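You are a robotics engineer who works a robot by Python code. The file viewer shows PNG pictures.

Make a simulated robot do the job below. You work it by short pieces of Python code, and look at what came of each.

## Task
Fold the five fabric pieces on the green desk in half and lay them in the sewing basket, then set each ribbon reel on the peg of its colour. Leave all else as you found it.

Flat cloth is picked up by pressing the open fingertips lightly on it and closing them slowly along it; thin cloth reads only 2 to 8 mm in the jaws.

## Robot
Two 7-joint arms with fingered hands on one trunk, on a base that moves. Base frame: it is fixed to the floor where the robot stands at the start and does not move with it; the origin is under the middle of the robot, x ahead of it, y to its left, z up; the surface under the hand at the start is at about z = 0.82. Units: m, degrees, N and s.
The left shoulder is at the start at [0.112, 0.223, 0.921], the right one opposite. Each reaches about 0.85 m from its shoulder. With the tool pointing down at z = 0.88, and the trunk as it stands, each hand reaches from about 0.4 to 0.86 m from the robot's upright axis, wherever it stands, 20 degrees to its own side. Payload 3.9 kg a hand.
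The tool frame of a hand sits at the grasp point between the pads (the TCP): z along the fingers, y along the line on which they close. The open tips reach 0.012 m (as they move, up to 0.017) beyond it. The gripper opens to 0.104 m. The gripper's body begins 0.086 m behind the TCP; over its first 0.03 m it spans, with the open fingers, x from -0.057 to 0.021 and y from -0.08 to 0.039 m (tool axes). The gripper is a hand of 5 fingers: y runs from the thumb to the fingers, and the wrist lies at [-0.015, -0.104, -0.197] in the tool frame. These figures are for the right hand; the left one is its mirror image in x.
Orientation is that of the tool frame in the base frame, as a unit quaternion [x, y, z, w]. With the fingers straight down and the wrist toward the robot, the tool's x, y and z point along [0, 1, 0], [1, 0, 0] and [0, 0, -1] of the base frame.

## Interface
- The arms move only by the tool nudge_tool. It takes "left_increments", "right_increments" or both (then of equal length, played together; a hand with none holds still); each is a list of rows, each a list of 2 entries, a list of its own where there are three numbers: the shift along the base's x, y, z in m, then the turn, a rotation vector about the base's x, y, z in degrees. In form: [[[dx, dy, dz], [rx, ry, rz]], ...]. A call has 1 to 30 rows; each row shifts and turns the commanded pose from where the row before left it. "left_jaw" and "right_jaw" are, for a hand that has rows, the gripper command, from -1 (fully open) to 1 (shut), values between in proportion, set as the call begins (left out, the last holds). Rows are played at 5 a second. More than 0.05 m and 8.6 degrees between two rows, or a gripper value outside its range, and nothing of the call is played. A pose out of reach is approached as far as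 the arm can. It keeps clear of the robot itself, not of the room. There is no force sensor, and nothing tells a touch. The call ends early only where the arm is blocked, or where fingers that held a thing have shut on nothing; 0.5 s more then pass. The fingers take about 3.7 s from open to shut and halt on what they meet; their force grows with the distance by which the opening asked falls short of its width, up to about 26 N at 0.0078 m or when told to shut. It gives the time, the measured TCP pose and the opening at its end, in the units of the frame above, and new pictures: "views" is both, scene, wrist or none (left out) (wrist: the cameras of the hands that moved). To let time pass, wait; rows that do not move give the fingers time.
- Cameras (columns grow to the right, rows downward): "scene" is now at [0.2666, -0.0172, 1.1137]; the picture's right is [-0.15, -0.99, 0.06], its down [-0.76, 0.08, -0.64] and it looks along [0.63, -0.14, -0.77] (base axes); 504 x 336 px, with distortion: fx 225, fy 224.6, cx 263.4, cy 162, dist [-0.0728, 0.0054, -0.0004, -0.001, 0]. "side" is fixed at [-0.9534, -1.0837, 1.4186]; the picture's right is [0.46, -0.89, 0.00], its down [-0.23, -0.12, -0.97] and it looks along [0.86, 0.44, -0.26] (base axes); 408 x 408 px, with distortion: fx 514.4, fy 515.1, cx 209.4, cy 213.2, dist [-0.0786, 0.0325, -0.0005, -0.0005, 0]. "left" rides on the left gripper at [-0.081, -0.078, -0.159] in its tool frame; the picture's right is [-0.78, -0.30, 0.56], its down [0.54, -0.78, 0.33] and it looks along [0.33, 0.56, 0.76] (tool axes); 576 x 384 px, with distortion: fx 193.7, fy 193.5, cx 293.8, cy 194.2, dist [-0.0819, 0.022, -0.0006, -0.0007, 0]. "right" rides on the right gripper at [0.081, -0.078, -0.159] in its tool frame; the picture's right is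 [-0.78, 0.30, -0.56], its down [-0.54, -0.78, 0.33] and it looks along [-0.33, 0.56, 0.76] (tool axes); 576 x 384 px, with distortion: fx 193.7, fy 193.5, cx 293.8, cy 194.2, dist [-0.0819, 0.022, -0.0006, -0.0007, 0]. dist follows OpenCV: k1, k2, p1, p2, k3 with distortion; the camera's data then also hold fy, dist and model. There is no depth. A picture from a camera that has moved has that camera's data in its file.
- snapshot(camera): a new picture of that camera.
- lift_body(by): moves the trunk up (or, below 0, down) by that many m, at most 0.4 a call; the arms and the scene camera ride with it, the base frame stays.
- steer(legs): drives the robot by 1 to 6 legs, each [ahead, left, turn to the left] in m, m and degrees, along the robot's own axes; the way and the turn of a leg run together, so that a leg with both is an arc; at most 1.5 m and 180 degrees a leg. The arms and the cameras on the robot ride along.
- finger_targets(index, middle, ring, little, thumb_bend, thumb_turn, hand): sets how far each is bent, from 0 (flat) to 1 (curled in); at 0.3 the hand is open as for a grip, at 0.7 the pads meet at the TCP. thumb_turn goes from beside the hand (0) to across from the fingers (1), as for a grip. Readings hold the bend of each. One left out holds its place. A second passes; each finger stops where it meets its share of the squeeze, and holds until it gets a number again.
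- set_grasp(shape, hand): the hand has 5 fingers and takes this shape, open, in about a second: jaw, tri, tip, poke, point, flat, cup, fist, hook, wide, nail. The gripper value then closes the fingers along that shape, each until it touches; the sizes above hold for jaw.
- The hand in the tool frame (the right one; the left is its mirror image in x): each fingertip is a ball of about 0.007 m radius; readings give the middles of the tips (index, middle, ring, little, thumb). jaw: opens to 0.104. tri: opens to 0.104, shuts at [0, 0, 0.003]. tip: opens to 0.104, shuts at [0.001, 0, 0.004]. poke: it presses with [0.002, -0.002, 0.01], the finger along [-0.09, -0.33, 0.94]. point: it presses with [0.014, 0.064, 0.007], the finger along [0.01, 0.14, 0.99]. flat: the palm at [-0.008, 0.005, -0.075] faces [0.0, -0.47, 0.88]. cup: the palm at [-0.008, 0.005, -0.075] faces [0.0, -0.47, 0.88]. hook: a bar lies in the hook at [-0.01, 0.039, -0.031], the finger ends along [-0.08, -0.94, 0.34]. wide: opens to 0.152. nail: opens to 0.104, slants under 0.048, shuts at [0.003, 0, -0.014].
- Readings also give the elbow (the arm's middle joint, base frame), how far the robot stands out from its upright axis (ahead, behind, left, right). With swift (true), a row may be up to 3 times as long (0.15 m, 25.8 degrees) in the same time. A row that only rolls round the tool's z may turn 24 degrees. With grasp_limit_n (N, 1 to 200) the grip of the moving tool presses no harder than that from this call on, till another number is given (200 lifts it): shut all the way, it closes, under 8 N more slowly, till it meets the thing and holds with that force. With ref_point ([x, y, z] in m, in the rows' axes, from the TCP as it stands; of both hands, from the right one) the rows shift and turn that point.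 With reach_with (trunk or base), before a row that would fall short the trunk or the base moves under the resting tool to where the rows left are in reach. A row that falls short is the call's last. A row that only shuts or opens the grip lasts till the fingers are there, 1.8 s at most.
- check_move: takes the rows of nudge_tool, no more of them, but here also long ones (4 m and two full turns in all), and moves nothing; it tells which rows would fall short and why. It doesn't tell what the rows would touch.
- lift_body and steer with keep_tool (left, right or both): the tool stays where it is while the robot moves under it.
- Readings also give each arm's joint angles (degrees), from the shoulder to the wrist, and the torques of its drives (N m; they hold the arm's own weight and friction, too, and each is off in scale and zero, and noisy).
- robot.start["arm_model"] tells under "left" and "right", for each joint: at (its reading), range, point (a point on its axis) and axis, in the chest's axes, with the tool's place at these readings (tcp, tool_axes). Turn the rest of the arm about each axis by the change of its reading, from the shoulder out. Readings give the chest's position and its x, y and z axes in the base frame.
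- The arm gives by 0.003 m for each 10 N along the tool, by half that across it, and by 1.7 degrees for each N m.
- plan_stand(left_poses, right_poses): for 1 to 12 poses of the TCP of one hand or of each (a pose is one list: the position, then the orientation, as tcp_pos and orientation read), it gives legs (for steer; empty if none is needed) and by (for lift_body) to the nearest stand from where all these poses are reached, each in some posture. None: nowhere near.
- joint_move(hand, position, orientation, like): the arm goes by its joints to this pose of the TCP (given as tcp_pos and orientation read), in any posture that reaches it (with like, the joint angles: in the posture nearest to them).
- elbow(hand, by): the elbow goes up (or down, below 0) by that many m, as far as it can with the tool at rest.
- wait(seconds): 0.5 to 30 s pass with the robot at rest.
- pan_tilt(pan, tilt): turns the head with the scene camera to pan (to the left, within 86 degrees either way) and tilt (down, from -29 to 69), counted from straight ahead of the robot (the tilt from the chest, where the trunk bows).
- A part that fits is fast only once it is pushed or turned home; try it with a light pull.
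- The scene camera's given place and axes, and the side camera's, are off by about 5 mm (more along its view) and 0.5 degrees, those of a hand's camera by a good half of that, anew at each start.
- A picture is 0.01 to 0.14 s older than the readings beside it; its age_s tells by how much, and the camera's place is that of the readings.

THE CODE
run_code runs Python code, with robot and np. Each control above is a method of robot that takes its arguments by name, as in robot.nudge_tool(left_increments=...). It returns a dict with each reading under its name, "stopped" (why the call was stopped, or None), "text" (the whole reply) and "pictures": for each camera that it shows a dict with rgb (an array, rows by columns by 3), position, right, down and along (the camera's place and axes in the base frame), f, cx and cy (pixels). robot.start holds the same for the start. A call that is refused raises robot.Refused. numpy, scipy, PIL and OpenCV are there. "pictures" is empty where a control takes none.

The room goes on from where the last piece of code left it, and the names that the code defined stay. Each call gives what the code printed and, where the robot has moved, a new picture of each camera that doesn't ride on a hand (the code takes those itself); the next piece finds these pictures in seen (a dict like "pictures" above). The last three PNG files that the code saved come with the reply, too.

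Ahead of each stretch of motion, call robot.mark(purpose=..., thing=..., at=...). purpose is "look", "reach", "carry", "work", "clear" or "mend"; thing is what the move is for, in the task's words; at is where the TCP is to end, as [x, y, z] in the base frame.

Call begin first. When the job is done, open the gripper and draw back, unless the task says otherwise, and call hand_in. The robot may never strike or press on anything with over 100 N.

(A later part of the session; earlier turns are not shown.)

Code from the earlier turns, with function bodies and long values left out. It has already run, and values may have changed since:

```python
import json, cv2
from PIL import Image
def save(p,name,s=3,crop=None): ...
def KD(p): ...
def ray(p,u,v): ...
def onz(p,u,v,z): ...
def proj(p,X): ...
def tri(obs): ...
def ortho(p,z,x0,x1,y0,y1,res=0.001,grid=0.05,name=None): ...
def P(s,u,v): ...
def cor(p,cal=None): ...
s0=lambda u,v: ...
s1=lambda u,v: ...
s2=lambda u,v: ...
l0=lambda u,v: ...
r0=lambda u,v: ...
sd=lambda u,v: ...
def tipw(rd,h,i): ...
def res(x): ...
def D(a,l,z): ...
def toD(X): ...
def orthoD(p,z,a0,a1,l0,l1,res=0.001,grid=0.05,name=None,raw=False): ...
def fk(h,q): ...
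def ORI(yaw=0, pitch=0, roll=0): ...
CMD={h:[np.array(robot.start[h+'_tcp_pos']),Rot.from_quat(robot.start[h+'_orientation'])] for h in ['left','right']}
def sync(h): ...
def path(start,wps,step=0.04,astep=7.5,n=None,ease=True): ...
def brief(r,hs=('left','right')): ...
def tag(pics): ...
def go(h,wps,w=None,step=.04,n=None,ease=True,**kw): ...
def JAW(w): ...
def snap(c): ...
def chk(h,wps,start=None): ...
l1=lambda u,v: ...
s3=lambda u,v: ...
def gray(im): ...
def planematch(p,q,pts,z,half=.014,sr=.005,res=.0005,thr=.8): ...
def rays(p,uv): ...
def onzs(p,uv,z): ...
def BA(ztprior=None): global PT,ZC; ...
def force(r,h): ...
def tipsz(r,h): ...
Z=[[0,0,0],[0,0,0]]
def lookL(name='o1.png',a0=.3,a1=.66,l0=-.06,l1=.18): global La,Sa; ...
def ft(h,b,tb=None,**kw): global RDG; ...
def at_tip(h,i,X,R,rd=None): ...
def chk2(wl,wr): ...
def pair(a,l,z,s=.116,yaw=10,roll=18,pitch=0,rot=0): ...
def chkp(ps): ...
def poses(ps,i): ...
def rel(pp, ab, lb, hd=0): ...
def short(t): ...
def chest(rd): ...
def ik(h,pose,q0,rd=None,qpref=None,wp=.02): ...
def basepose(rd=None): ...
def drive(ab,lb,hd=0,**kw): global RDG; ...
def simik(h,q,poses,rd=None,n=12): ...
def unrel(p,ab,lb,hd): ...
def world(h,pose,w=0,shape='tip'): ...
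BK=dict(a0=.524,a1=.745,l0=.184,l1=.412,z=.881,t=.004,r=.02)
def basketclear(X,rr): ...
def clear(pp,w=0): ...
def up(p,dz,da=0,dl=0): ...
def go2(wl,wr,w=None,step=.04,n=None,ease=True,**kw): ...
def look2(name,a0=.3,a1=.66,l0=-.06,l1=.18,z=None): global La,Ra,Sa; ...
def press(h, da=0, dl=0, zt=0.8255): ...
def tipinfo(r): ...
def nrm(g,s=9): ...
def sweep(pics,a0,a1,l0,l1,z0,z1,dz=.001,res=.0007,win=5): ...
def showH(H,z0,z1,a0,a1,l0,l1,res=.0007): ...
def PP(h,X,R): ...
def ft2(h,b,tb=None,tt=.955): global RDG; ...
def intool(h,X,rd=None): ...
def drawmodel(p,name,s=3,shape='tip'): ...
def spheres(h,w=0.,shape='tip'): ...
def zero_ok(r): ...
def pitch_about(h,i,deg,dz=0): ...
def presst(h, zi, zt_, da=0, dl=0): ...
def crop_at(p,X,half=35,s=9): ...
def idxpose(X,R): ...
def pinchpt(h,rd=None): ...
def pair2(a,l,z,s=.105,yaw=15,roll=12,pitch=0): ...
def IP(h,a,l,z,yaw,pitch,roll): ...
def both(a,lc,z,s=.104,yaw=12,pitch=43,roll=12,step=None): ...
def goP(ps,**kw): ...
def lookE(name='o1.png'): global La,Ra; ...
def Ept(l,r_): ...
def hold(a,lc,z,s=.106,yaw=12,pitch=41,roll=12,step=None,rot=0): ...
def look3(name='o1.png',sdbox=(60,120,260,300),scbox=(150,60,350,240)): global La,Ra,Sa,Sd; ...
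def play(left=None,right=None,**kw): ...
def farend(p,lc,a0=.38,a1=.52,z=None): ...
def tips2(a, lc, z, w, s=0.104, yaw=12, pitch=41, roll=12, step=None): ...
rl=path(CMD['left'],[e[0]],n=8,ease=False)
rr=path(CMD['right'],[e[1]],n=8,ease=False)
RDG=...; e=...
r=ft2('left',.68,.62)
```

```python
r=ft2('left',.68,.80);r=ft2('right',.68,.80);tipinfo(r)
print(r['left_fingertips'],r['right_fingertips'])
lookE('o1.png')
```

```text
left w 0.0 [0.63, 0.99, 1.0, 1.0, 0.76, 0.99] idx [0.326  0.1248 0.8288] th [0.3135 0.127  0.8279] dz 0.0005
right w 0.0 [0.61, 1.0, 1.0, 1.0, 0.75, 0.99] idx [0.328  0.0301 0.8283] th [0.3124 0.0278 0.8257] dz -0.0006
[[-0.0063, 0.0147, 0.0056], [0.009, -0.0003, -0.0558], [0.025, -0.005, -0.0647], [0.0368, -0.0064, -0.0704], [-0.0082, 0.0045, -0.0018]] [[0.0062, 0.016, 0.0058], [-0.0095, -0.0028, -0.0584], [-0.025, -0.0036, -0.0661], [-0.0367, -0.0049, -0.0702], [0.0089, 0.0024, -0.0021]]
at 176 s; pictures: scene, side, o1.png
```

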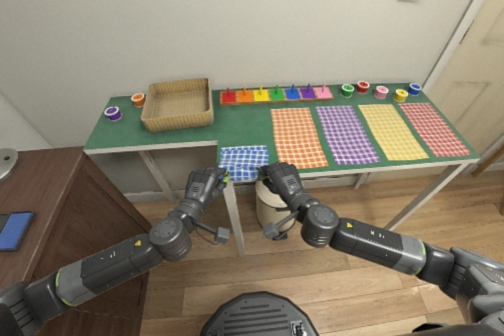

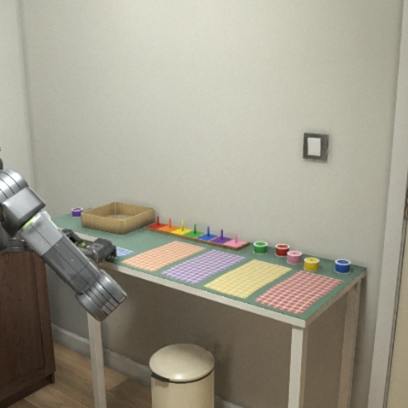

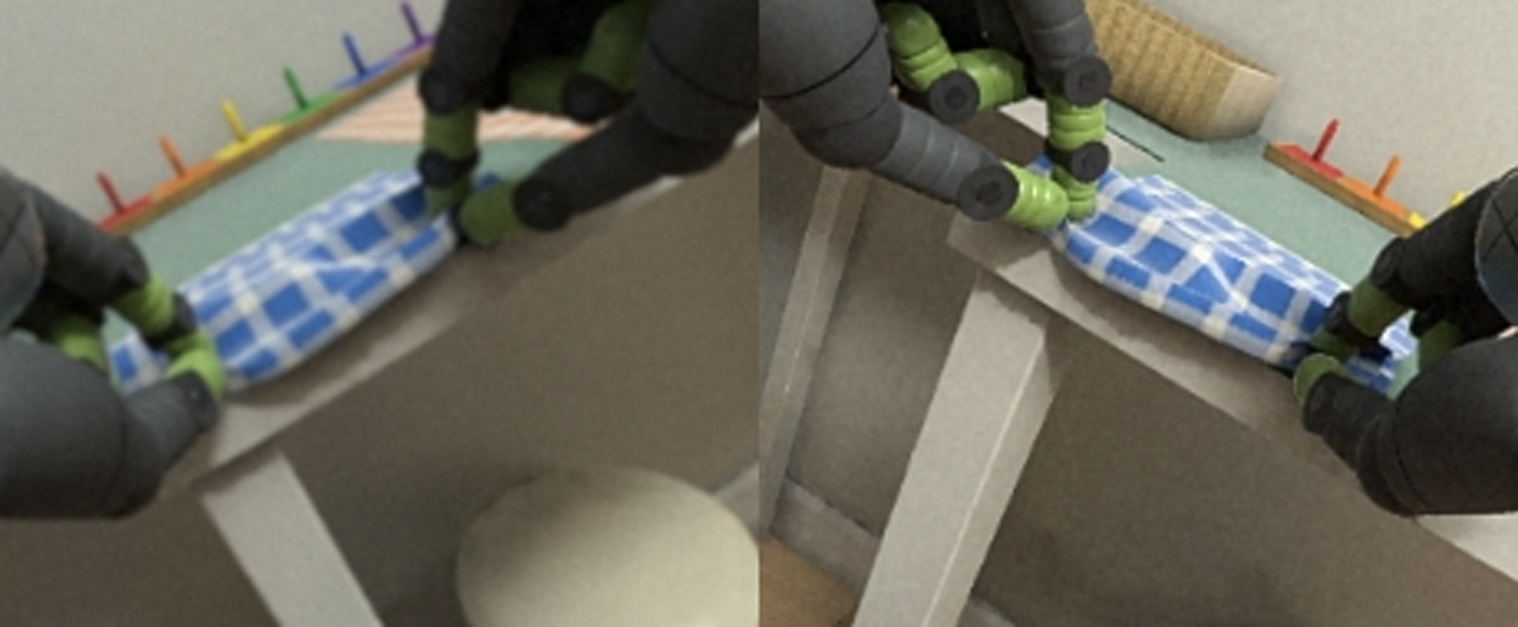

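```python
La=snap('left');Ra=snap('right');Sa=snap('scene')
def zoomtips(name,s=9,hw=40):
    rows=[]
    for p in (La,Ra):
        row=[]
        for h in ('left','right'):
            u,v=proj(cor(p),D(*pinchpt(h)));u=int(u);v=int(v)
            row.append(cv2.resize(np.ascontiguousarray(p['rgb'][v-hw:v+hw,u-hw:u+hw]),None,fx=s,fy=s,interpolation=cv2.INTER_CUBIC))
        rows.append(np.hstack(row))
    Image.fromarray(np.vstack(rows)).save(name)
zoomtips('o1.png',9,32)
save(Sa,'o2.png',12,(195,135,295,205))
```

```text
at 176 s; pictures: o1.png, o2.png
```

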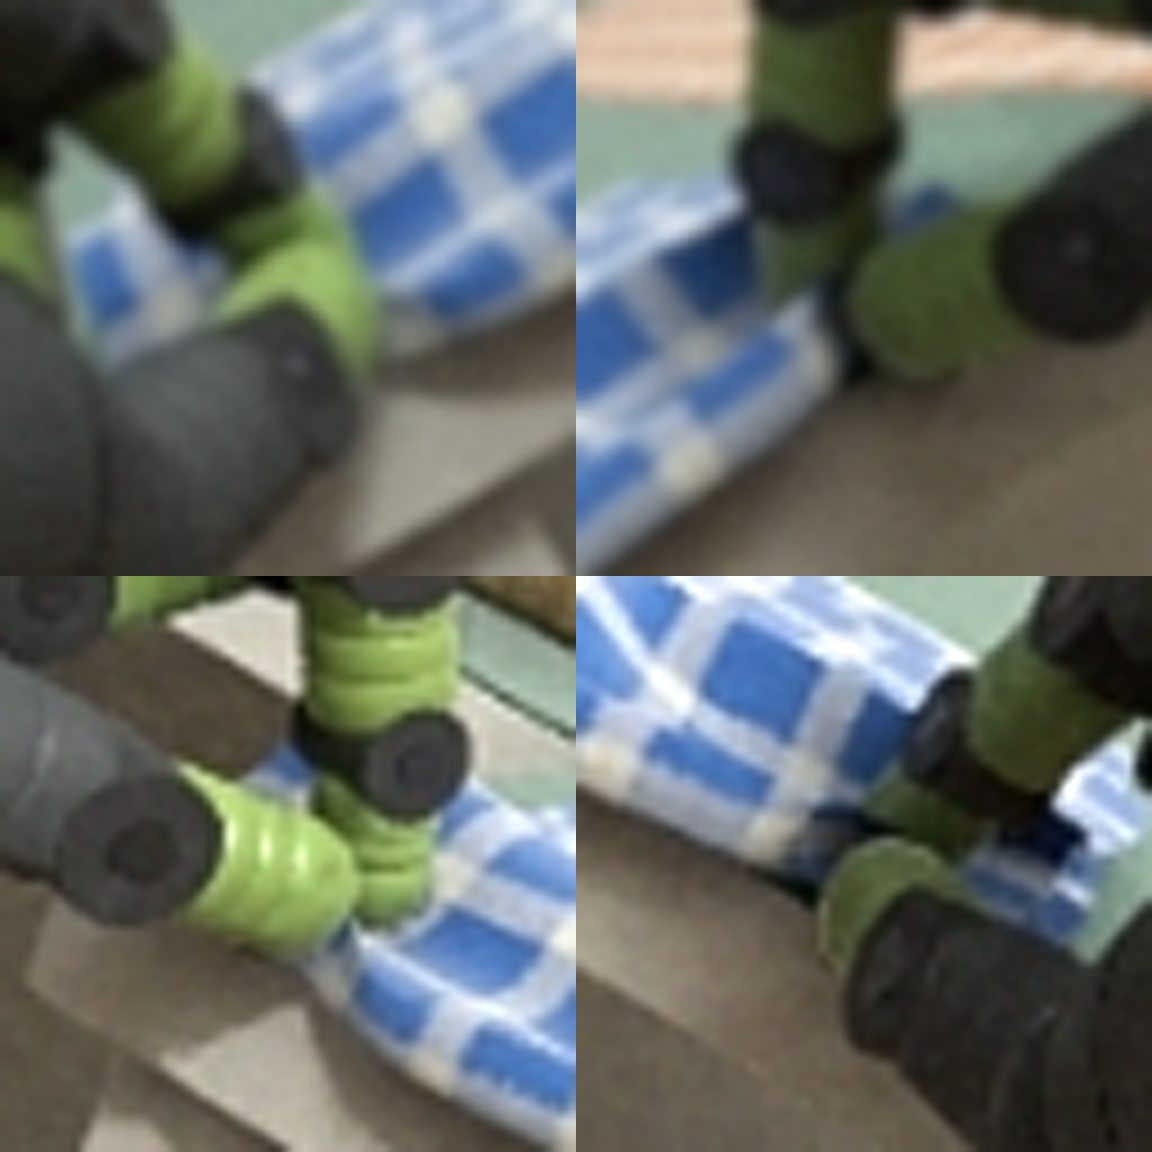

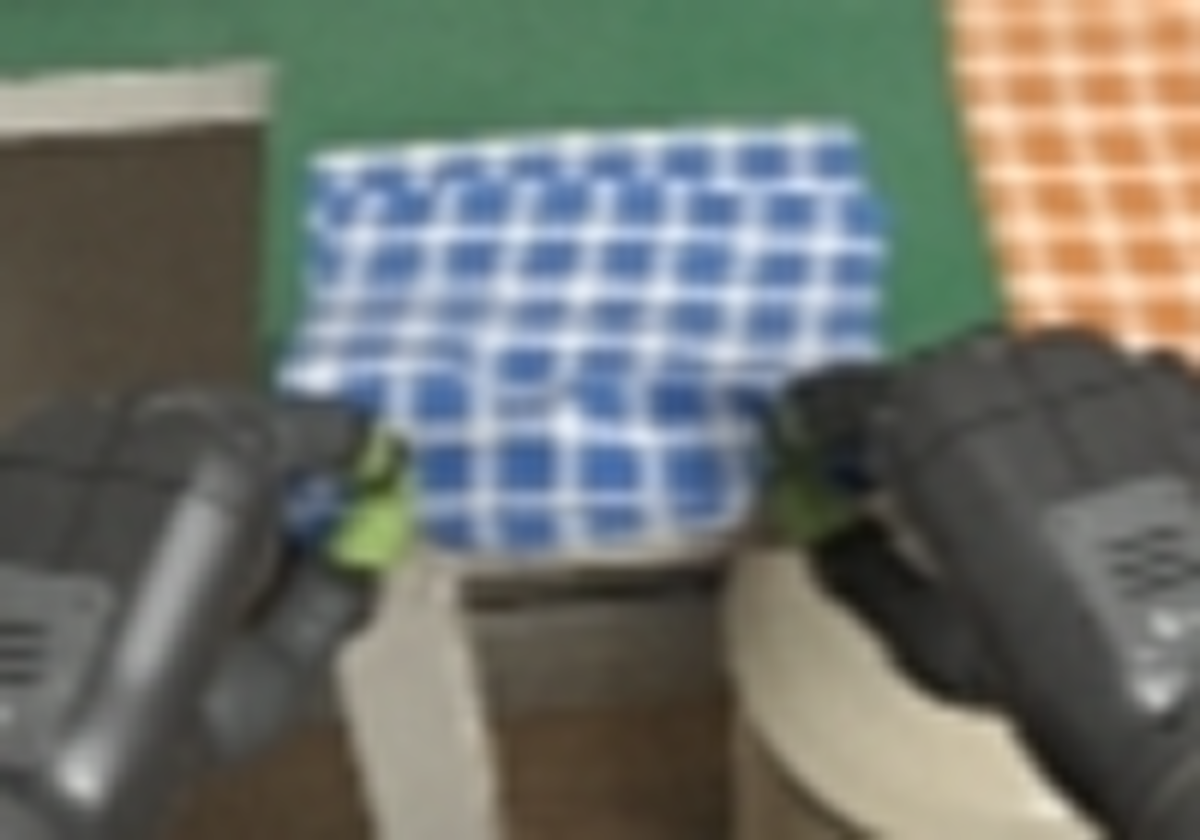

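```python
robot.mark(purpose='carry',thing='folded blue fabric piece',at=list(map(float,up(CMD['right'],.03,.002)[0])))
r=go2([up(CMD['left'],.03,.002)],[up(CMD['right'],.03,.002)],step=.008,quiet=True)
tipinfo(r);print(r['left_fingertips'],r['right_fingertips'])
lookE('o1.png');zoomtips('o2.png',9,32)
```

```text
left w 0.0 [0.63, 0.99, 1.0, 1.0, 0.76, 0.99] idx [0.3289 0.1249 0.8586] th [0.3164 0.1272 0.8577] dz 0.0003
right w 0.0 [0.6, 1.0, 1.0, 1.0, 0.78, 0.99] idx [0.3322 0.0304 0.8604] th [0.3185 0.0277 0.8642] dz -0.0002
[[-0.0063, 0.0147, 0.0056], [0.009, -0.0003, -0.0558], [0.025, -0.005, -0.0647], [0.0368, -0.0064, -0.0704], [-0.0082, 0.0045, -0.0018]] [[0.0066, 0.0182, 0.0055], [-0.0095, -0.0028, -0.0584], [-0.025, -0.0036, -0.0661], [-0.0367, -0.0049, -0.0702], [0.0092, 0.0101, -0.0061]]
at 178 s; pictures: scene, side, o1.png, o2.png
```

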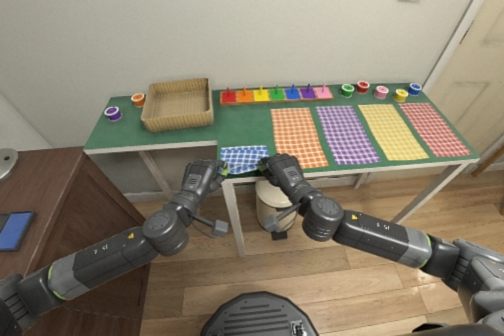

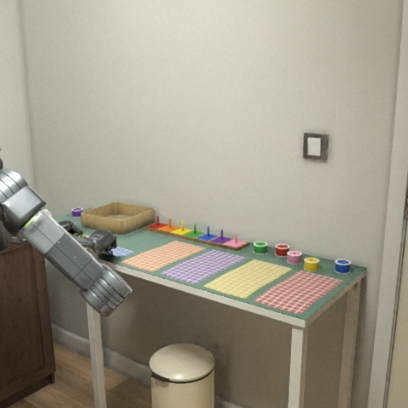

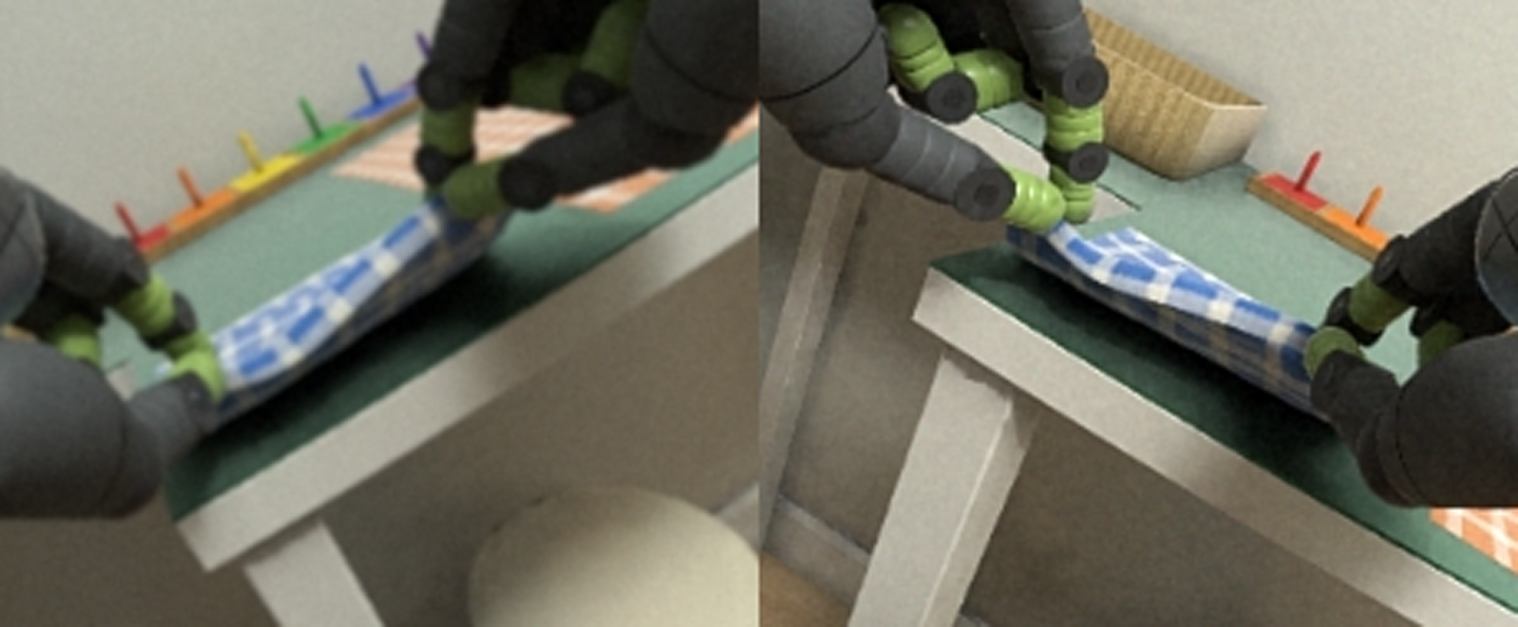

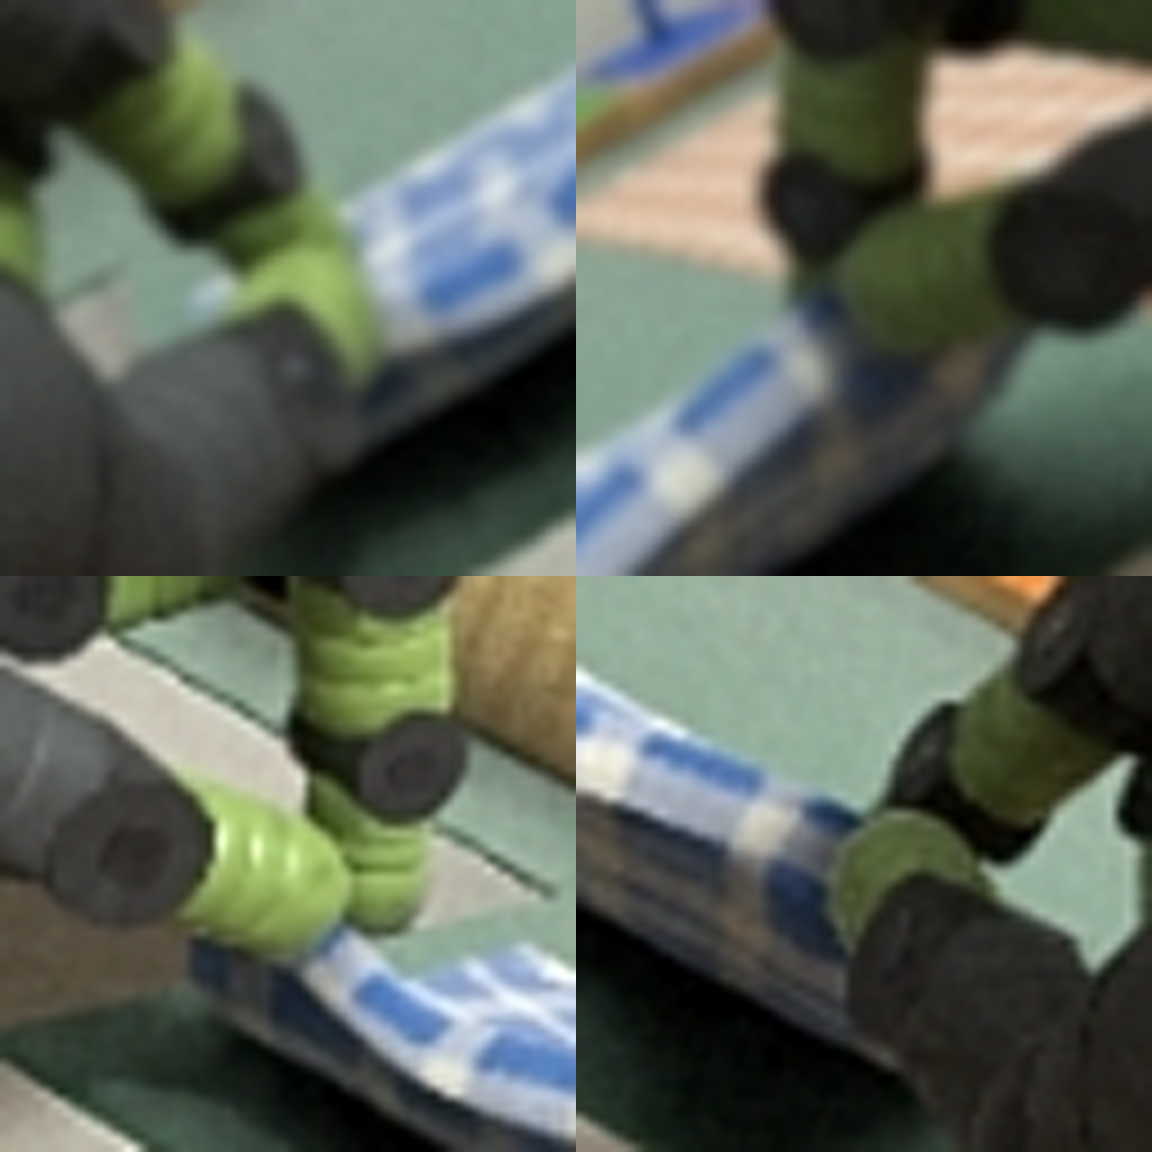

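```python
BC=np.array([.6478,.2962]);BROT=5.3;BHW=np.array([.111,.113])
def toB(X):
    c,s=np.cos(np.radians(BROT)),np.sin(np.radians(BROT));d=np.asarray(X)[...,:2]-BC
    return np.stack([c*d[...,0]+s*d[...,1],-s*d[...,0]+c*d[...,1]],-1)
def fromB(u,v):
    c,s=np.cos(np.radians(BROT)),np.sin(np.radians(BROT));return BC+np.array([c*u-s*v,s*u+c*v])
def basketclear(X,rr):
    q=np.abs(toB(X))-(BHW-BK['r']);sdf=np.linalg.norm(np.maximum(q,0),axis=1)+np.minimum(q.max(1),0)-BK['r']
    dh=np.maximum(np.abs(sdf+BK['t']/2)-BK['t']/2,0);dz=np.maximum(X[:,2]-BK['z'],0)
    return (np.hypot(dh,dz)-rr)
def holdB(u,z,v=0,**k):
    a,l=fromB(u,v);return hold(a,l,z,rot=BROT,**k)
im=Sa['rgb'].copy();im=cv2.resize(im,None,fx=6,fy=6,interpolation=cv2.INTER_CUBIC)
pts=np.array([D(*fromB(su*BHW[0],sv*BHW[1]),.881) for su,sv in [(1,1),(1,-1),(-1,-1),(-1,1)]])
cv2.polylines(im,[((proj(cor(Sa),pts)+.5)*6).astype(np.int32)],True,(255,0,0),1)
pts[:,2]=.819;cv2.polylines(im,[((proj(cor(Sa),pts)+.5)*6).astype(np.int32)],True,(0,0,255),1)
Image.fromarray(im[400:850,750:1400]).resize((1300,900)).save('o1.png')
print(pinchpt('left'),pinchpt('right'))
for yaw,pitch,roll in [(12,0,12),(20,0,8),(25,0,5),(30,0,3),(25,-10,5),(25,10,5),(20,15,8),(12,20,12)]:
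    for u,z in [(-.055,.86),(-.055,.85),(-.05,.87)]:
        print(yaw,pitch,roll,u,z,clear(holdB(u,z,s=.098,yaw=yaw,pitch=pitch,roll=roll),.0),'| open',clear(holdB(u,z,s=.098,yaw=yaw,pitch=pitch,roll=roll),.025))
print(robot.start['arm_model']['left'])
```

```text
[0.3226 0.126  0.8582] [0.3254 0.0291 0.8623]
12 0 12 -0.055 0.86 hands 0.022 (23, 23) basket L -0.002(13) R -0.002(13) low 0.864 wall 0.121 | open hands 0.022 (23, 23) basket L -0.002(13) R -0.002(13) low 0.864 wall 0.121
12 0 12 -0.055 0.85 hands 0.022 (23, 23) basket L -0.006(13) R -0.005(13) low 0.854 wall 0.121 | open hands 0.022 (23, 23) basket L -0.006(13) R -0.005(13) low 0.854 wall 0.121
12 0 12 -0.05 0.87 hands 0.022 (23, 23) basket L 0.007(13) R 0.007(13) low 0.874 wall 0.116 | open hands 0.022 (23, 23) basket L 0.007(13) R 0.007(13) low 0.874 wall 0.116
20 0 8 -0.055 0.86 hands 0.027 (23, 23) basket L 0.005(13) R 0.006(13) low 0.864 wall 0.115 | open hands 0.027 (23, 23) basket L 0.005(13) R 0.006(13) low 0.864 wall 0.115
20 0 8 -0.055 0.85 hands 0.027 (23, 23) basket L -0.002(14) R -0.001(14) low 0.854 wall 0.115 | open hands 0.027 (23, 23) basket L -0.002(14) R -0.001(14) low 0.854 wall 0.115
20 0 8 -0.05 0.87 hands 0.027 (23, 23) basket L 0.013(13) R 0.013(13) low 0.874 wall 0.110 | open hands 0.027 (23, 23) basket L 0.013(13) R 0.013(13) low 0.874 wall 0.110
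25 0 5 -0.055 0.86 hands 0.029 (23, 23) basket L 0.010(14) R 0.010(14) low 0.864 wall 0.112 | open hands 0.029 (23, 23) basket L 0.010(14) R 0.010(14) low 0.864 wall 0.112
25 0 5 -0.055 0.85 hands 0.029 (23, 23) basket L 0.002(14) R 0.003(14) low 0.854 wall 0.112 | open hands 0.029 (23, 23) basket L 0.002(14) R 0.003(2) low 0.854 wall 0.112
25 0 5 -0.05 0.87 hands 0.029 (23, 23) basket L 0.018(13) R 0.018(13) low 0.874 wall 0.108 | open hands 0.029 (23, 23) basket L 0.017(1) R 0.017(1) low 0.874 wall 0.108
30 0 3 -0.055 0.86 hands 0.038 (23, 23) basket L 0.012(14) R 0.013(14) low 0.864 wall 0.110 | open hands 0.038 (23, 23) basket L 0.012(2) R 0.012(2) low 0.864 wall 0.110
30 0 3 -0.055 0.85 hands 0.038 (23, 23) basket L 0.005(14) R 0.006(14) low 0.854 wall 0.110 | open hands 0.038 (23, 23) basket L 0.004(2) R 0.004(2) low 0.854 wall 0.110
30 0 3 -0.05 0.87 hands 0.038 (23, 23) basket L 0.021(14) R 0.022(14) low 0.874 wall 0.105 | open hands 0.038 (23, 23) basket L 0.019(1) R 0.018(1) low 0.874 wall 0.105
25 -10 5 -0.055 0.86 hands 0.002 (23, 23) basket L 0.010(13) R 0.011(13) low 0.869 wall 0.103 | open hands 0.002 (23, 23) basket L 0.010(13) R 0.011(13) low 0.869 wall 0.103
25 -10 5 -0.055 0.85 hands 0.002 (23, 23) basket L 0.005(14) R 0.006(14) low 0.859 wall 0.103 | open hands 0.002 (23, 23) basket L 0.005(14) R 0.006(14) low 0.859 wall 0.103
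25 -10 5 -0.05 0.87 hands 0.002 (23, 23) basket L 0.017(13) R 0.018(13) low 0.879 wall 0.098 | open hands 0.002 (23, 23) basket L 0.017(13) R 0.018(13) low 0.879 wall 0.098
25 10 5 -0.055 0.86 hands 0.053 (23, 23) basket L 0.003(2) R 0.003(2) low 0.860 wall 0.123 | open hands 0.053 (23, 23) basket L -0.000(2) R 0.000(2) low 0.858 wall 0.123
25 10 5 -0.055 0.85 hands 0.053 (23, 23) basket L -0.002(2) R -0.002(2) low 0.850 wall 0.123 | open hands 0.053 (23, 23) basket L -0.007(2) R -0.007(2) low 0.848 wall 0.123
25 10 5 -0.05 0.87 hands 0.053 (23, 23) basket L 0.014(2) R 0.014(2) low 0.870 wall 0.118 | open hands 0.053 (23, 23) basket L 0.011(2) R 0.011(2) low 0.868 wall 0.118
20 15 8 -0.055 0.86 hands 0.056 (23, 23) basket L -0.003(2) R -0.003(2) low 0.857 wall 0.130 | open hands 0.056 (23, 23) basket L -0.006(2) R -0.006(2) low 0.854 wall 0.130
20 15 8 -0.055 0.85 hands 0.056 (23, 23) basket L -0.006(2) R -0.006(2) low 0.847 wall 0.130 | open hands 0.056 (23, 23) basket L -0.011(2) R -0.012(2) low 0.844 wall 0.130
20 15 8 -0.05 0.87 hands 0.056 (23, 23) basket L 0.008(2) R 0.008(2) low 0.867 wall 0.125 | open hands 0.056 (23, 23) basket L 0.005(2) R 0.005(2) low 0.864 wall 0.125
12 20 12 -0.055 0.86 hands 0.045 (23, 23) basket L -0.010(2) R -0.010(2) low 0.854 wall 0.138 | open hands 0.045 (23, 23) basket L -0.012(2) R -0.012(2) low 0.850 wall 0.138
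12 20 12 -0.055 0.85 hands 0.045 (23, 23) basket L -0.011(2) R -0.011(2) low 0.844 wall 0.138 | open hands 0.045 (23, 23) basket L -0.012(2) R -0.012(2) low 0.840 wall 0.138
12 20 12 -0.05 0.87 hands 0.045 (23, 23) basket L 0.001(2) R 0.001(2) low 0.864 wall 0.133 | open hands 0.045 (23, 23) basket L -0.002(2) R -0.002(2) low 0.860 wall 0.133
{'at': [144.09, 13.24, -79.51, 72.02, 83.3, -97.79, 58.09], 'range': [[-66.0, 170.0], [-23.0, 147.0], [-147.0, 147.0], [2.0, 144.0], [-164.0, 164.0], [-115.0, 115.0], [-172.0, 172.0]], 'point': [[0.0379, 0.1552, -0.0002], [0.038, 0.2247, -0.0003], [0.0939, 0.2473, 0.0773], [0.2242, 0.2809, 0.2641], [0.2506, 0.21, 0.3276], [0.2835, 0.0375, 0.4346], [0.3302, 0.0374, 0.4056]], 'axis': [[-0.0007, -1.0, 0.0017], [-0.8112, 0.0015, 0.5848], [-0.5694, -0.23, -0.7892], [0.8219, -0.1787, -0.5409], [-0.1599, 0.839, -0.5202], [-0.4472, -0.5313, -0.7195], [-0.8502, 0.0028, 0.5264]], 'slides': [False, False, False, False, False, False, False], 'tcp': [0.4523, 0.0218, 0.2886], 'tool_axes': [[0.0007, 1.0, -0.0043], [0.9321, 0.0009, 0.3622], [0.3622, -0.0042, -0.9321]]}
at 178 s; pictures: o1.png
```

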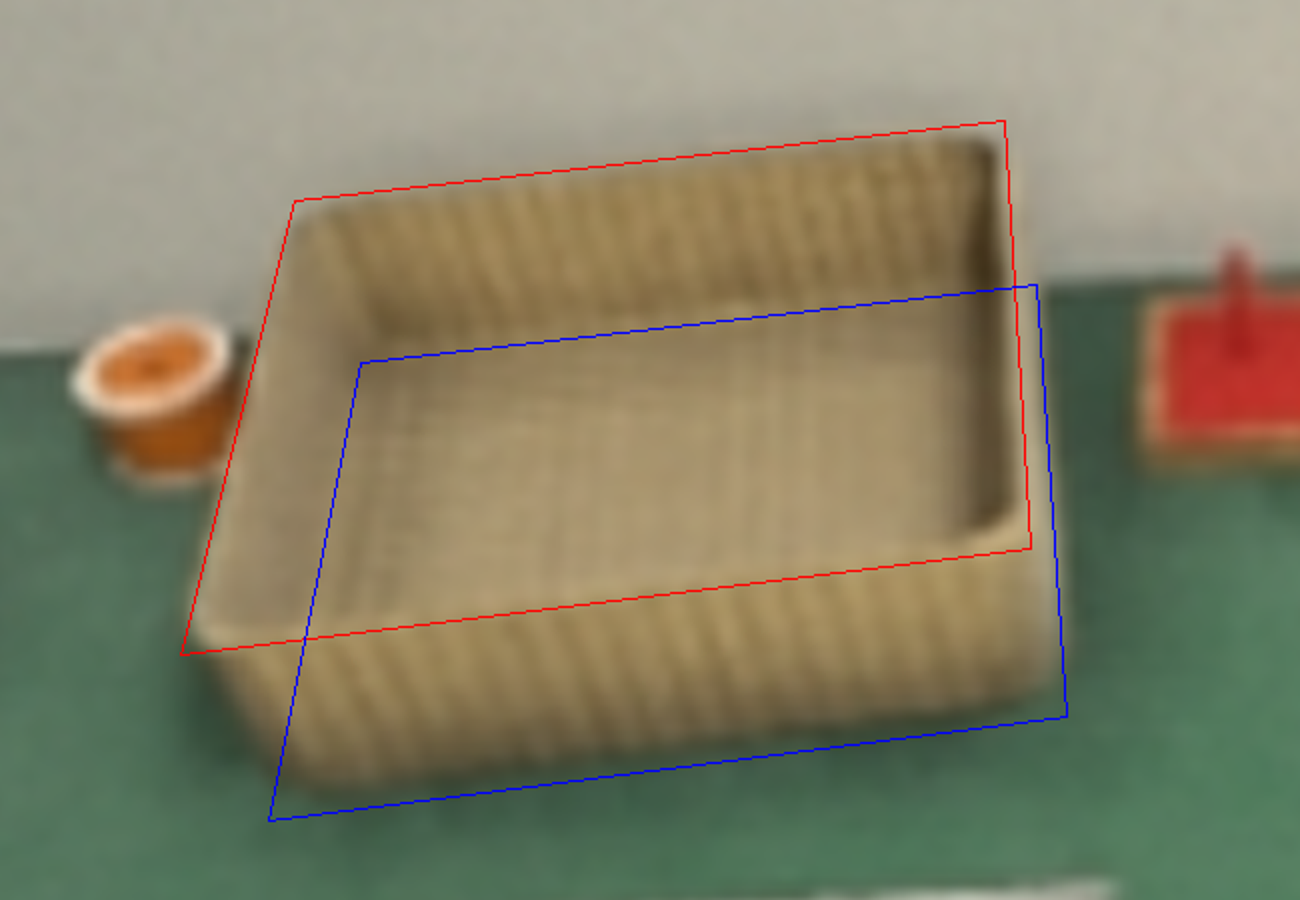

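```python
def simseq(seq,stance=None,q0=None,verbose=True):
    qs={h:np.array(q0[h] if q0 else RDG[h+'_joint angles']) for h in ['left','right']}
    for pp in seq:
        pp=tuple((p[0],p[1]) for p in pp)
        pr=rel(pp,*stance) if stance else pp
        s=''
        for i,h in enumerate(['left','right']):
            q,e,el=simik(h,qs[h],[pr[i]])[0];qs[h]=q
            el=unrel(el,*stance) if stance else toD(el)
            s+=' %s q%s e%.3f el%s'%(h[0],q.round(0).astype(int).tolist(),e,el.round(2).tolist())
            if h=='left': s+=' lamp%.2f'%np.hypot(el[0]-.32,el[1]-.724)
        if verbose: print(s,'|',clear(pp))
    return qs
S_=.098
lift=[hold(.345,.078,.90,s=S_,pitch=38),hold(.395,.078,.96,s=S_,pitch=34,yaw=14,roll=11),hold(.43,.078,1.045,s=S_,pitch=30,yaw=16,roll=10)]
q1=simseq(lift)
def layseq(S_,dz=0,du=0):
    return [holdB(.055+du,1.03+dz*.3,s=S_,pitch=28,yaw=18,roll=9),holdB(.055+du,.968+dz,s=S_,pitch=24,yaw=20,roll=8),holdB(.02+du,.925+dz,s=S_,pitch=17,yaw=22,roll=7),holdB(-.02+du,.885+dz,s=S_,pitch=10,yaw=24,roll=6),holdB(-.046+du,.865+dz,s=S_,pitch=5,yaw=25,roll=5)]
for st in [(.02,.105,9),(.02,.13,9),(.0,.13,12),(.02,.15,5)]:
    print(st);simseq(layseq(S_),st,q1)
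```

```text
l q[40, 42, -65, 123, -15, -52, 78] e0.000 el[0.04, 0.51, 0.95] lamp0.36 r q[38, 42, -62, 123, -14, -51, 76] e0.000 el[0.03, -0.35, 0.95] | hands 0.060 (23, 23) basket L 0.189(13) R 0.251(6) low 0.885 wall 0.404
 l q[56, 41, -65, 118, 8, -54, 69] e0.000 el[0.09, 0.5, 1.0] lamp0.32 r q[54, 41, -62, 118, 9, -53, 67] e0.000 el[0.08, -0.34, 1.0] | hands 0.064 (23, 23) basket L 0.167(11) R 0.226(5) low 0.947 wall 0.351
 l q[72, 39, -63, 111, 31, -58, 59] e0.000 el[0.13, 0.49, 1.07] lamp0.30 r q[70, 39, -61, 112, 32, -58, 57] e0.000 el[0.13, -0.33, 1.06] | hands 0.067 (23, 23) basket L 0.202(5) R 0.247(5) low 1.034 wall 0.313
(0.02, 0.105, 9)
 l q[80, 37, -68, 73, 70, -35, 15] e0.000 el[0.24, 0.55, 1.1] lamp0.19 r q[78, 14, -66, 72, 32, -49, 49] e0.000 el[0.4, -0.12, 1.08] | hands 0.070 (23, 23) basket L 0.143(0) R 0.143(0) low 1.020 wall 0.028
 l q[77, 35, -70, 69, 73, -33, 9] e0.000 el[0.25, 0.54, 1.08] lamp0.20 r q[75, 13, -68, 68, 34, -45, 46] e0.000 el[0.39, -0.12, 1.06] | hands 0.071 (23, 23) basket L 0.088(0) R 0.088(0) low 0.960 wall 0.025
 l q[75, 37, -73, 74, 72, -38, 11] e0.000 el[0.24, 0.55, 1.07] lamp0.19 r q[73, 14, -70, 72, 37, -50, 45] e0.000 el[0.39, -0.12, 1.05] | hands 0.064 (23, 23) basket L 0.057(0) R 0.058(0) low 0.921 wall 0.055
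 l q[73, 40, -75, 79, 71, -42, 13] e0.000 el[0.22, 0.56, 1.07] lamp0.19 r q[71, 15, -72, 76, 40, -55, 45] e0.000 el[0.38, -0.13, 1.04] | hands 0.054 (23, 23) basket L 0.028(12) R 0.029(12) low 0.885 wall 0.088
 l q[73, 41, -77, 82, 70, -46, 16] e0.000 el[0.22, 0.56, 1.07] lamp0.19 r q[70, 15, -73, 78, 42, -59, 45] e0.000 el[0.38, -0.13, 1.03] | hands 0.041 (23, 23) basket L 0.013(14) R 0.013(14) low 0.867 wall 0.109
(0.02, 0.13, 9)
 l q[80, 35, -68, 75, 64, -36, 21] e0.000 el[0.25, 0.57, 1.1] lamp0.17 r q[78, 18, -65, 76, 33, -49, 48] e0.000 el[0.39, -0.12, 1.08] | hands 0.070 (23, 23) basket L 0.143(0) R 0.143(0) low 1.020 wall 0.028
 l q[77, 33, -71, 71, 68, -34, 15] e0.000 el[0.25, 0.56, 1.08] lamp0.18 r q[74, 17, -68, 71, 35, -45, 45] e0.000 el[0.39, -0.12, 1.06] | hands 0.071 (23, 23) basket L 0.088(0) R 0.088(0) low 0.960 wall 0.025
 l q[75, 35, -73, 75, 67, -38, 16] e0.000 el[0.24, 0.57, 1.07] lamp0.17 r q[72, 18, -70, 75, 39, -50, 44] e0.000 el[0.38, -0.12, 1.05] | hands 0.064 (23, 23) basket L 0.057(0) R 0.058(0) low 0.921 wall 0.055
 l q[73, 37, -76, 80, 67, -43, 18] e0.000 el[0.23, 0.58, 1.07] lamp0.17 r q[70, 19, -72, 79, 41, -55, 44] e0.000 el[0.38, -0.13, 1.04] | hands 0.054 (23, 23) basket L 0.028(12) R 0.029(12) low 0.885 wall 0.088
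 l q[73, 38, -77, 84, 66, -47, 20] e0.000 el[0.23, 0.58, 1.06] lamp0.17 r q[70, 19, -73, 81, 43, -59, 44] e0.000 el[0.38, -0.13, 1.03] | hands 0.041 (23, 23) basket L 0.013(14) R 0.013(14) low 0.867 wall 0.109
(0.0, 0.13, 12)
 l q[82, 26, -69, 64, 71, -34, 12] e0.000 el[0.24, 0.54, 1.1] lamp0.20 r q[78, 20, -65, 73, 34, -47, 47] e0.000 el[0.39, -0.12, 1.08] | hands 0.070 (23, 23) basket L 0.143(0) R 0.143(0) low 1.020 wall 0.028
 l q[78, 24, -70, 59, 75, -33, 4] e0.000 el[0.24, 0.53, 1.08] lamp0.21 r q[75, 19, -67, 69, 37, -44, 44] e0.000 el[0.38, -0.11, 1.06] | hands 0.071 (23, 23) basket L 0.088(0) R 0.088(0) low 0.960 wall 0.025
 l q[77, 27, -73, 64, 73, -38, 8] e0.000 el[0.23, 0.54, 1.07] lamp0.20 r q[73, 21, -69, 73, 40, -49, 43] e0.000 el[0.38, -0.12, 1.05] | hands 0.064 (23, 23) basket L 0.057(0) R 0.058(0) low 0.921 wall 0.055
 l q[75, 29, -76, 70, 71, -42, 11] e0.000 el[0.22, 0.55, 1.07] lamp0.20 r q[71, 22, -71, 77, 43, -54, 43] e0.000 el[0.37, -0.12, 1.04] | hands 0.054 (23, 23) basket L 0.028(12) R 0.029(12) low 0.885 wall 0.088
 l q[75, 30, -78, 74, 70, -46, 14] e0.000 el[0.22, 0.56, 1.07] lamp0.20 r q[70, 22, -72, 79, 45, -58, 43] e0.000 el[0.37, -0.12, 1.04] | hands 0.041 (23, 23) basket L 0.013(14) R 0.013(14) low 0.867 wall 0.109
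(0.02, 0.15, 5)
 l q[78, 39, -67, 81, 58, -38, 29] e0.000 el[0.26, 0.59, 1.09] lamp0.15 r q[78, 15, -66, 73, 36, -46, 45] e0.000 el[0.38, -0.11, 1.08] | hands 0.070 (23, 23) basket L 0.143(0) R 0.143(0) low 1.020 wall 0.028
 l q[75, 38, -70, 77, 61, -35, 24] e0.000 el[0.26, 0.58, 1.08] lamp0.15 r q[75, 14, -69, 69, 38, -43, 42] e0.000 el[0.37, -0.1, 1.06] | hands 0.071 (23, 23) basket L 0.088(0) R 0.088(0) low 0.960 wall 0.025
 l q[73, 40, -72, 81, 61, -39, 24] e0.000 el[0.26, 0.59, 1.07] lamp0.15 r q[73, 15, -71, 73, 42, -48, 41] e0.000 el[0.37, -0.11, 1.05] | hands 0.064 (23, 23) basket L 0.057(0) R 0.058(0) low 0.921 wall 0.055
 l q[72, 42, -74, 86, 62, -44, 25] e0.000 el[0.25, 0.6, 1.06] lamp0.15 r q[71, 17, -73, 77, 44, -53, 41] e0.000 el[0.36, -0.12, 1.04] | hands 0.054 (23, 23) basket L 0.028(12) R 0.029(12) low 0.885 wall 0.088
 l q[71, 42, -76, 89, 61, -48, 26] e0.000 el[0.24, 0.6, 1.06] lamp0.15 r q[71, 17, -75, 79, 46, -57, 41] e0.000 el[0.36, -0.12, 1.04] | hands 0.041 (23, 23) basket L 0.013(14) R 0.013(14) low 0.867 wall 0.109
at 178 s; pictures: none, as the robot has not moved
```

```python
lift=[hold(.345,.078,.90,s=S_,pitch=38,step=.02),hold(.395,.078,.96,s=S_,pitch=34,yaw=14,roll=11,step=.025),hold(.43,.078,1.055,s=S_,pitch=30,yaw=16,roll=10,step=.03)]
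robot.mark(purpose='carry',thing='folded blue fabric piece',at=list(map(float,lift[-1][1][0])))
r=goP(lift);tipinfo(r)
La=snap('left');Ra=snap('right');Sa=snap('scene');Sd=snap('side')
Image.fromarray(np.vstack([np.hstack([La['rgb'],Ra['rgb']])])).resize((1728,576)).save('o1.png')
save(Sd,'o2.png',5,(30,100,210,300))
```

```text
left t 181.1 desk [0.4239 0.1363 1.0506] err [-0.     -0.0002  0.0002] rot [-0.3 -0.1  0.3] w 0.0 q [73.5, 39.0, -62.9, 112.4, 32.5, -59.2, 59.3] elb [0.13 0.49 1.07]
right t 181.1 desk [0.424  0.0195 1.0504] err [ 0.0005 -0.0007 -0.0003] rot [ 0.2 -0.1 -0.1] w 0.0 q [71.7, 38.6, -60.5, 112.4, 32.7, -59.7, 57.3] elb [ 0.13 -0.33  1.06]
left w 0.0 [0.63, 0.99, 1.0, 1.0, 0.77, 0.99] idx [0.4363 0.1254 1.0542] th [0.4251 0.1278 1.0576] dz 0.0002
right w 0.0 [0.59, 1.0, 1.0, 1.0, 0.78, 0.99] idx [0.4392 0.0316 1.0558] th [0.4274 0.0284 1.0629] dz -0.0003
at 181 s; pictures: scene, side, o1.png, o2.png
```

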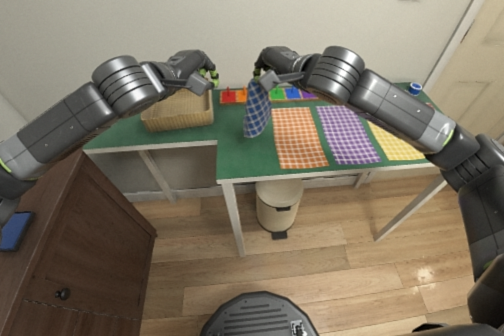

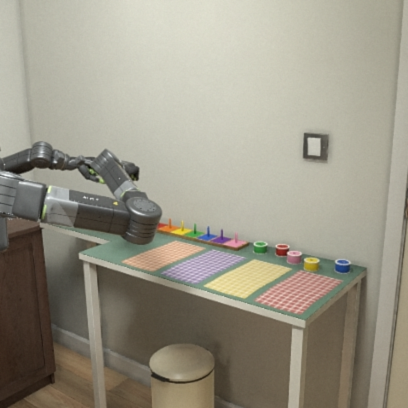

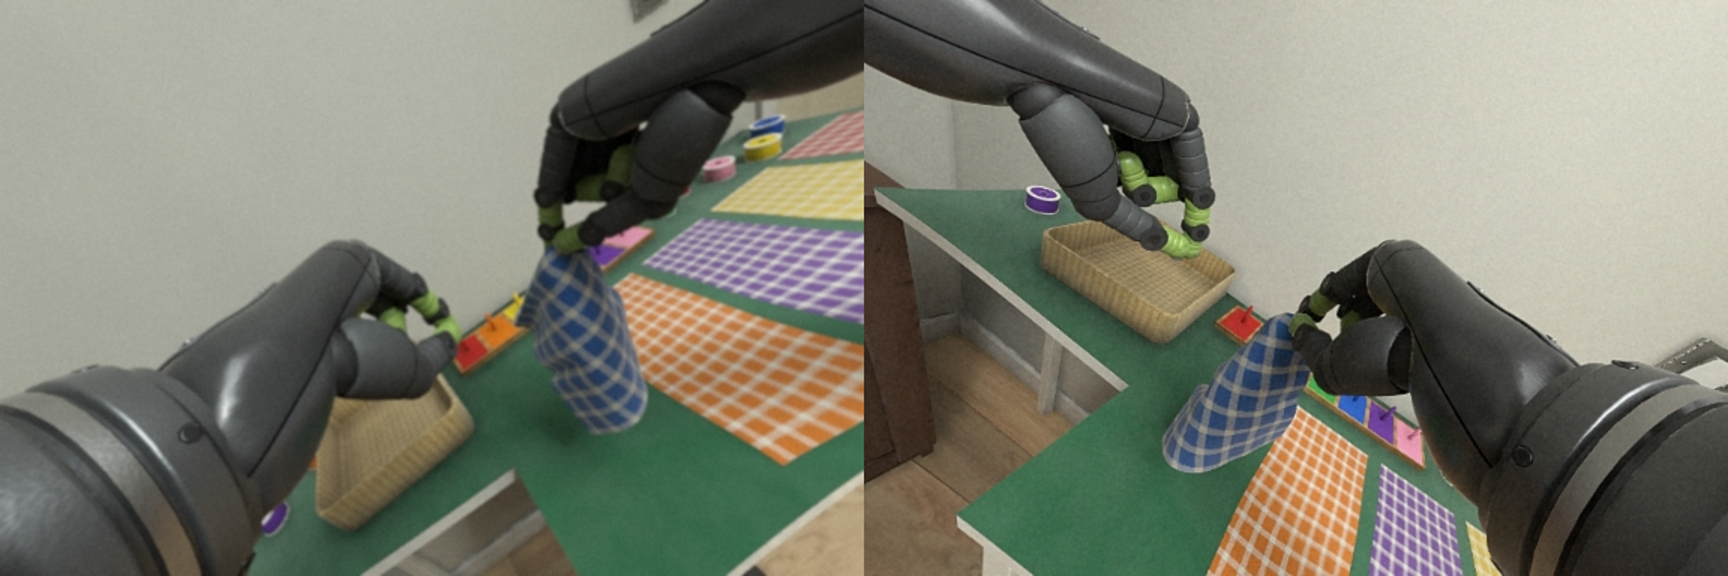

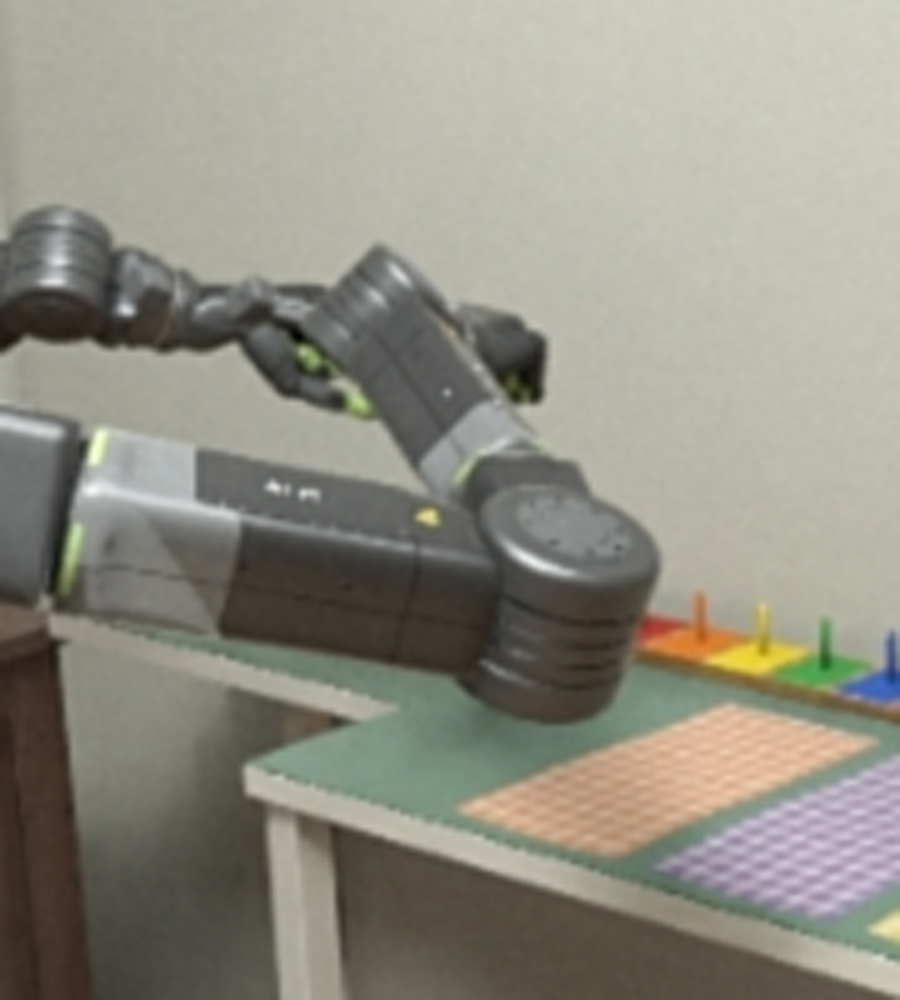

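```python
def avg(c,n=5):
    ps=[snap(c) for _ in range(n)];p=ps[0];p['rgb']=np.mean([q['rgb'].astype(float) for q in ps],0).astype(np.uint8);return p
La=avg('left');Ra=avg('right');Sa=avg('scene')
f=lambda p,b,s:cv2.resize(np.ascontiguousarray(p['rgb'][b[1]:b[3],b[0]:b[2]]),None,fx=s,fy=s,interpolation=cv2.INTER_CUBIC)
Image.fromarray(np.hstack([f(La,(330,140,450,300),6),f(Ra,(185,180,315,340),6)])).save('o1.png')
save(Sa,'o2.png',12,(225,65,295,145))
```

```text
at 184 s; pictures: o1.png, o2.png
```

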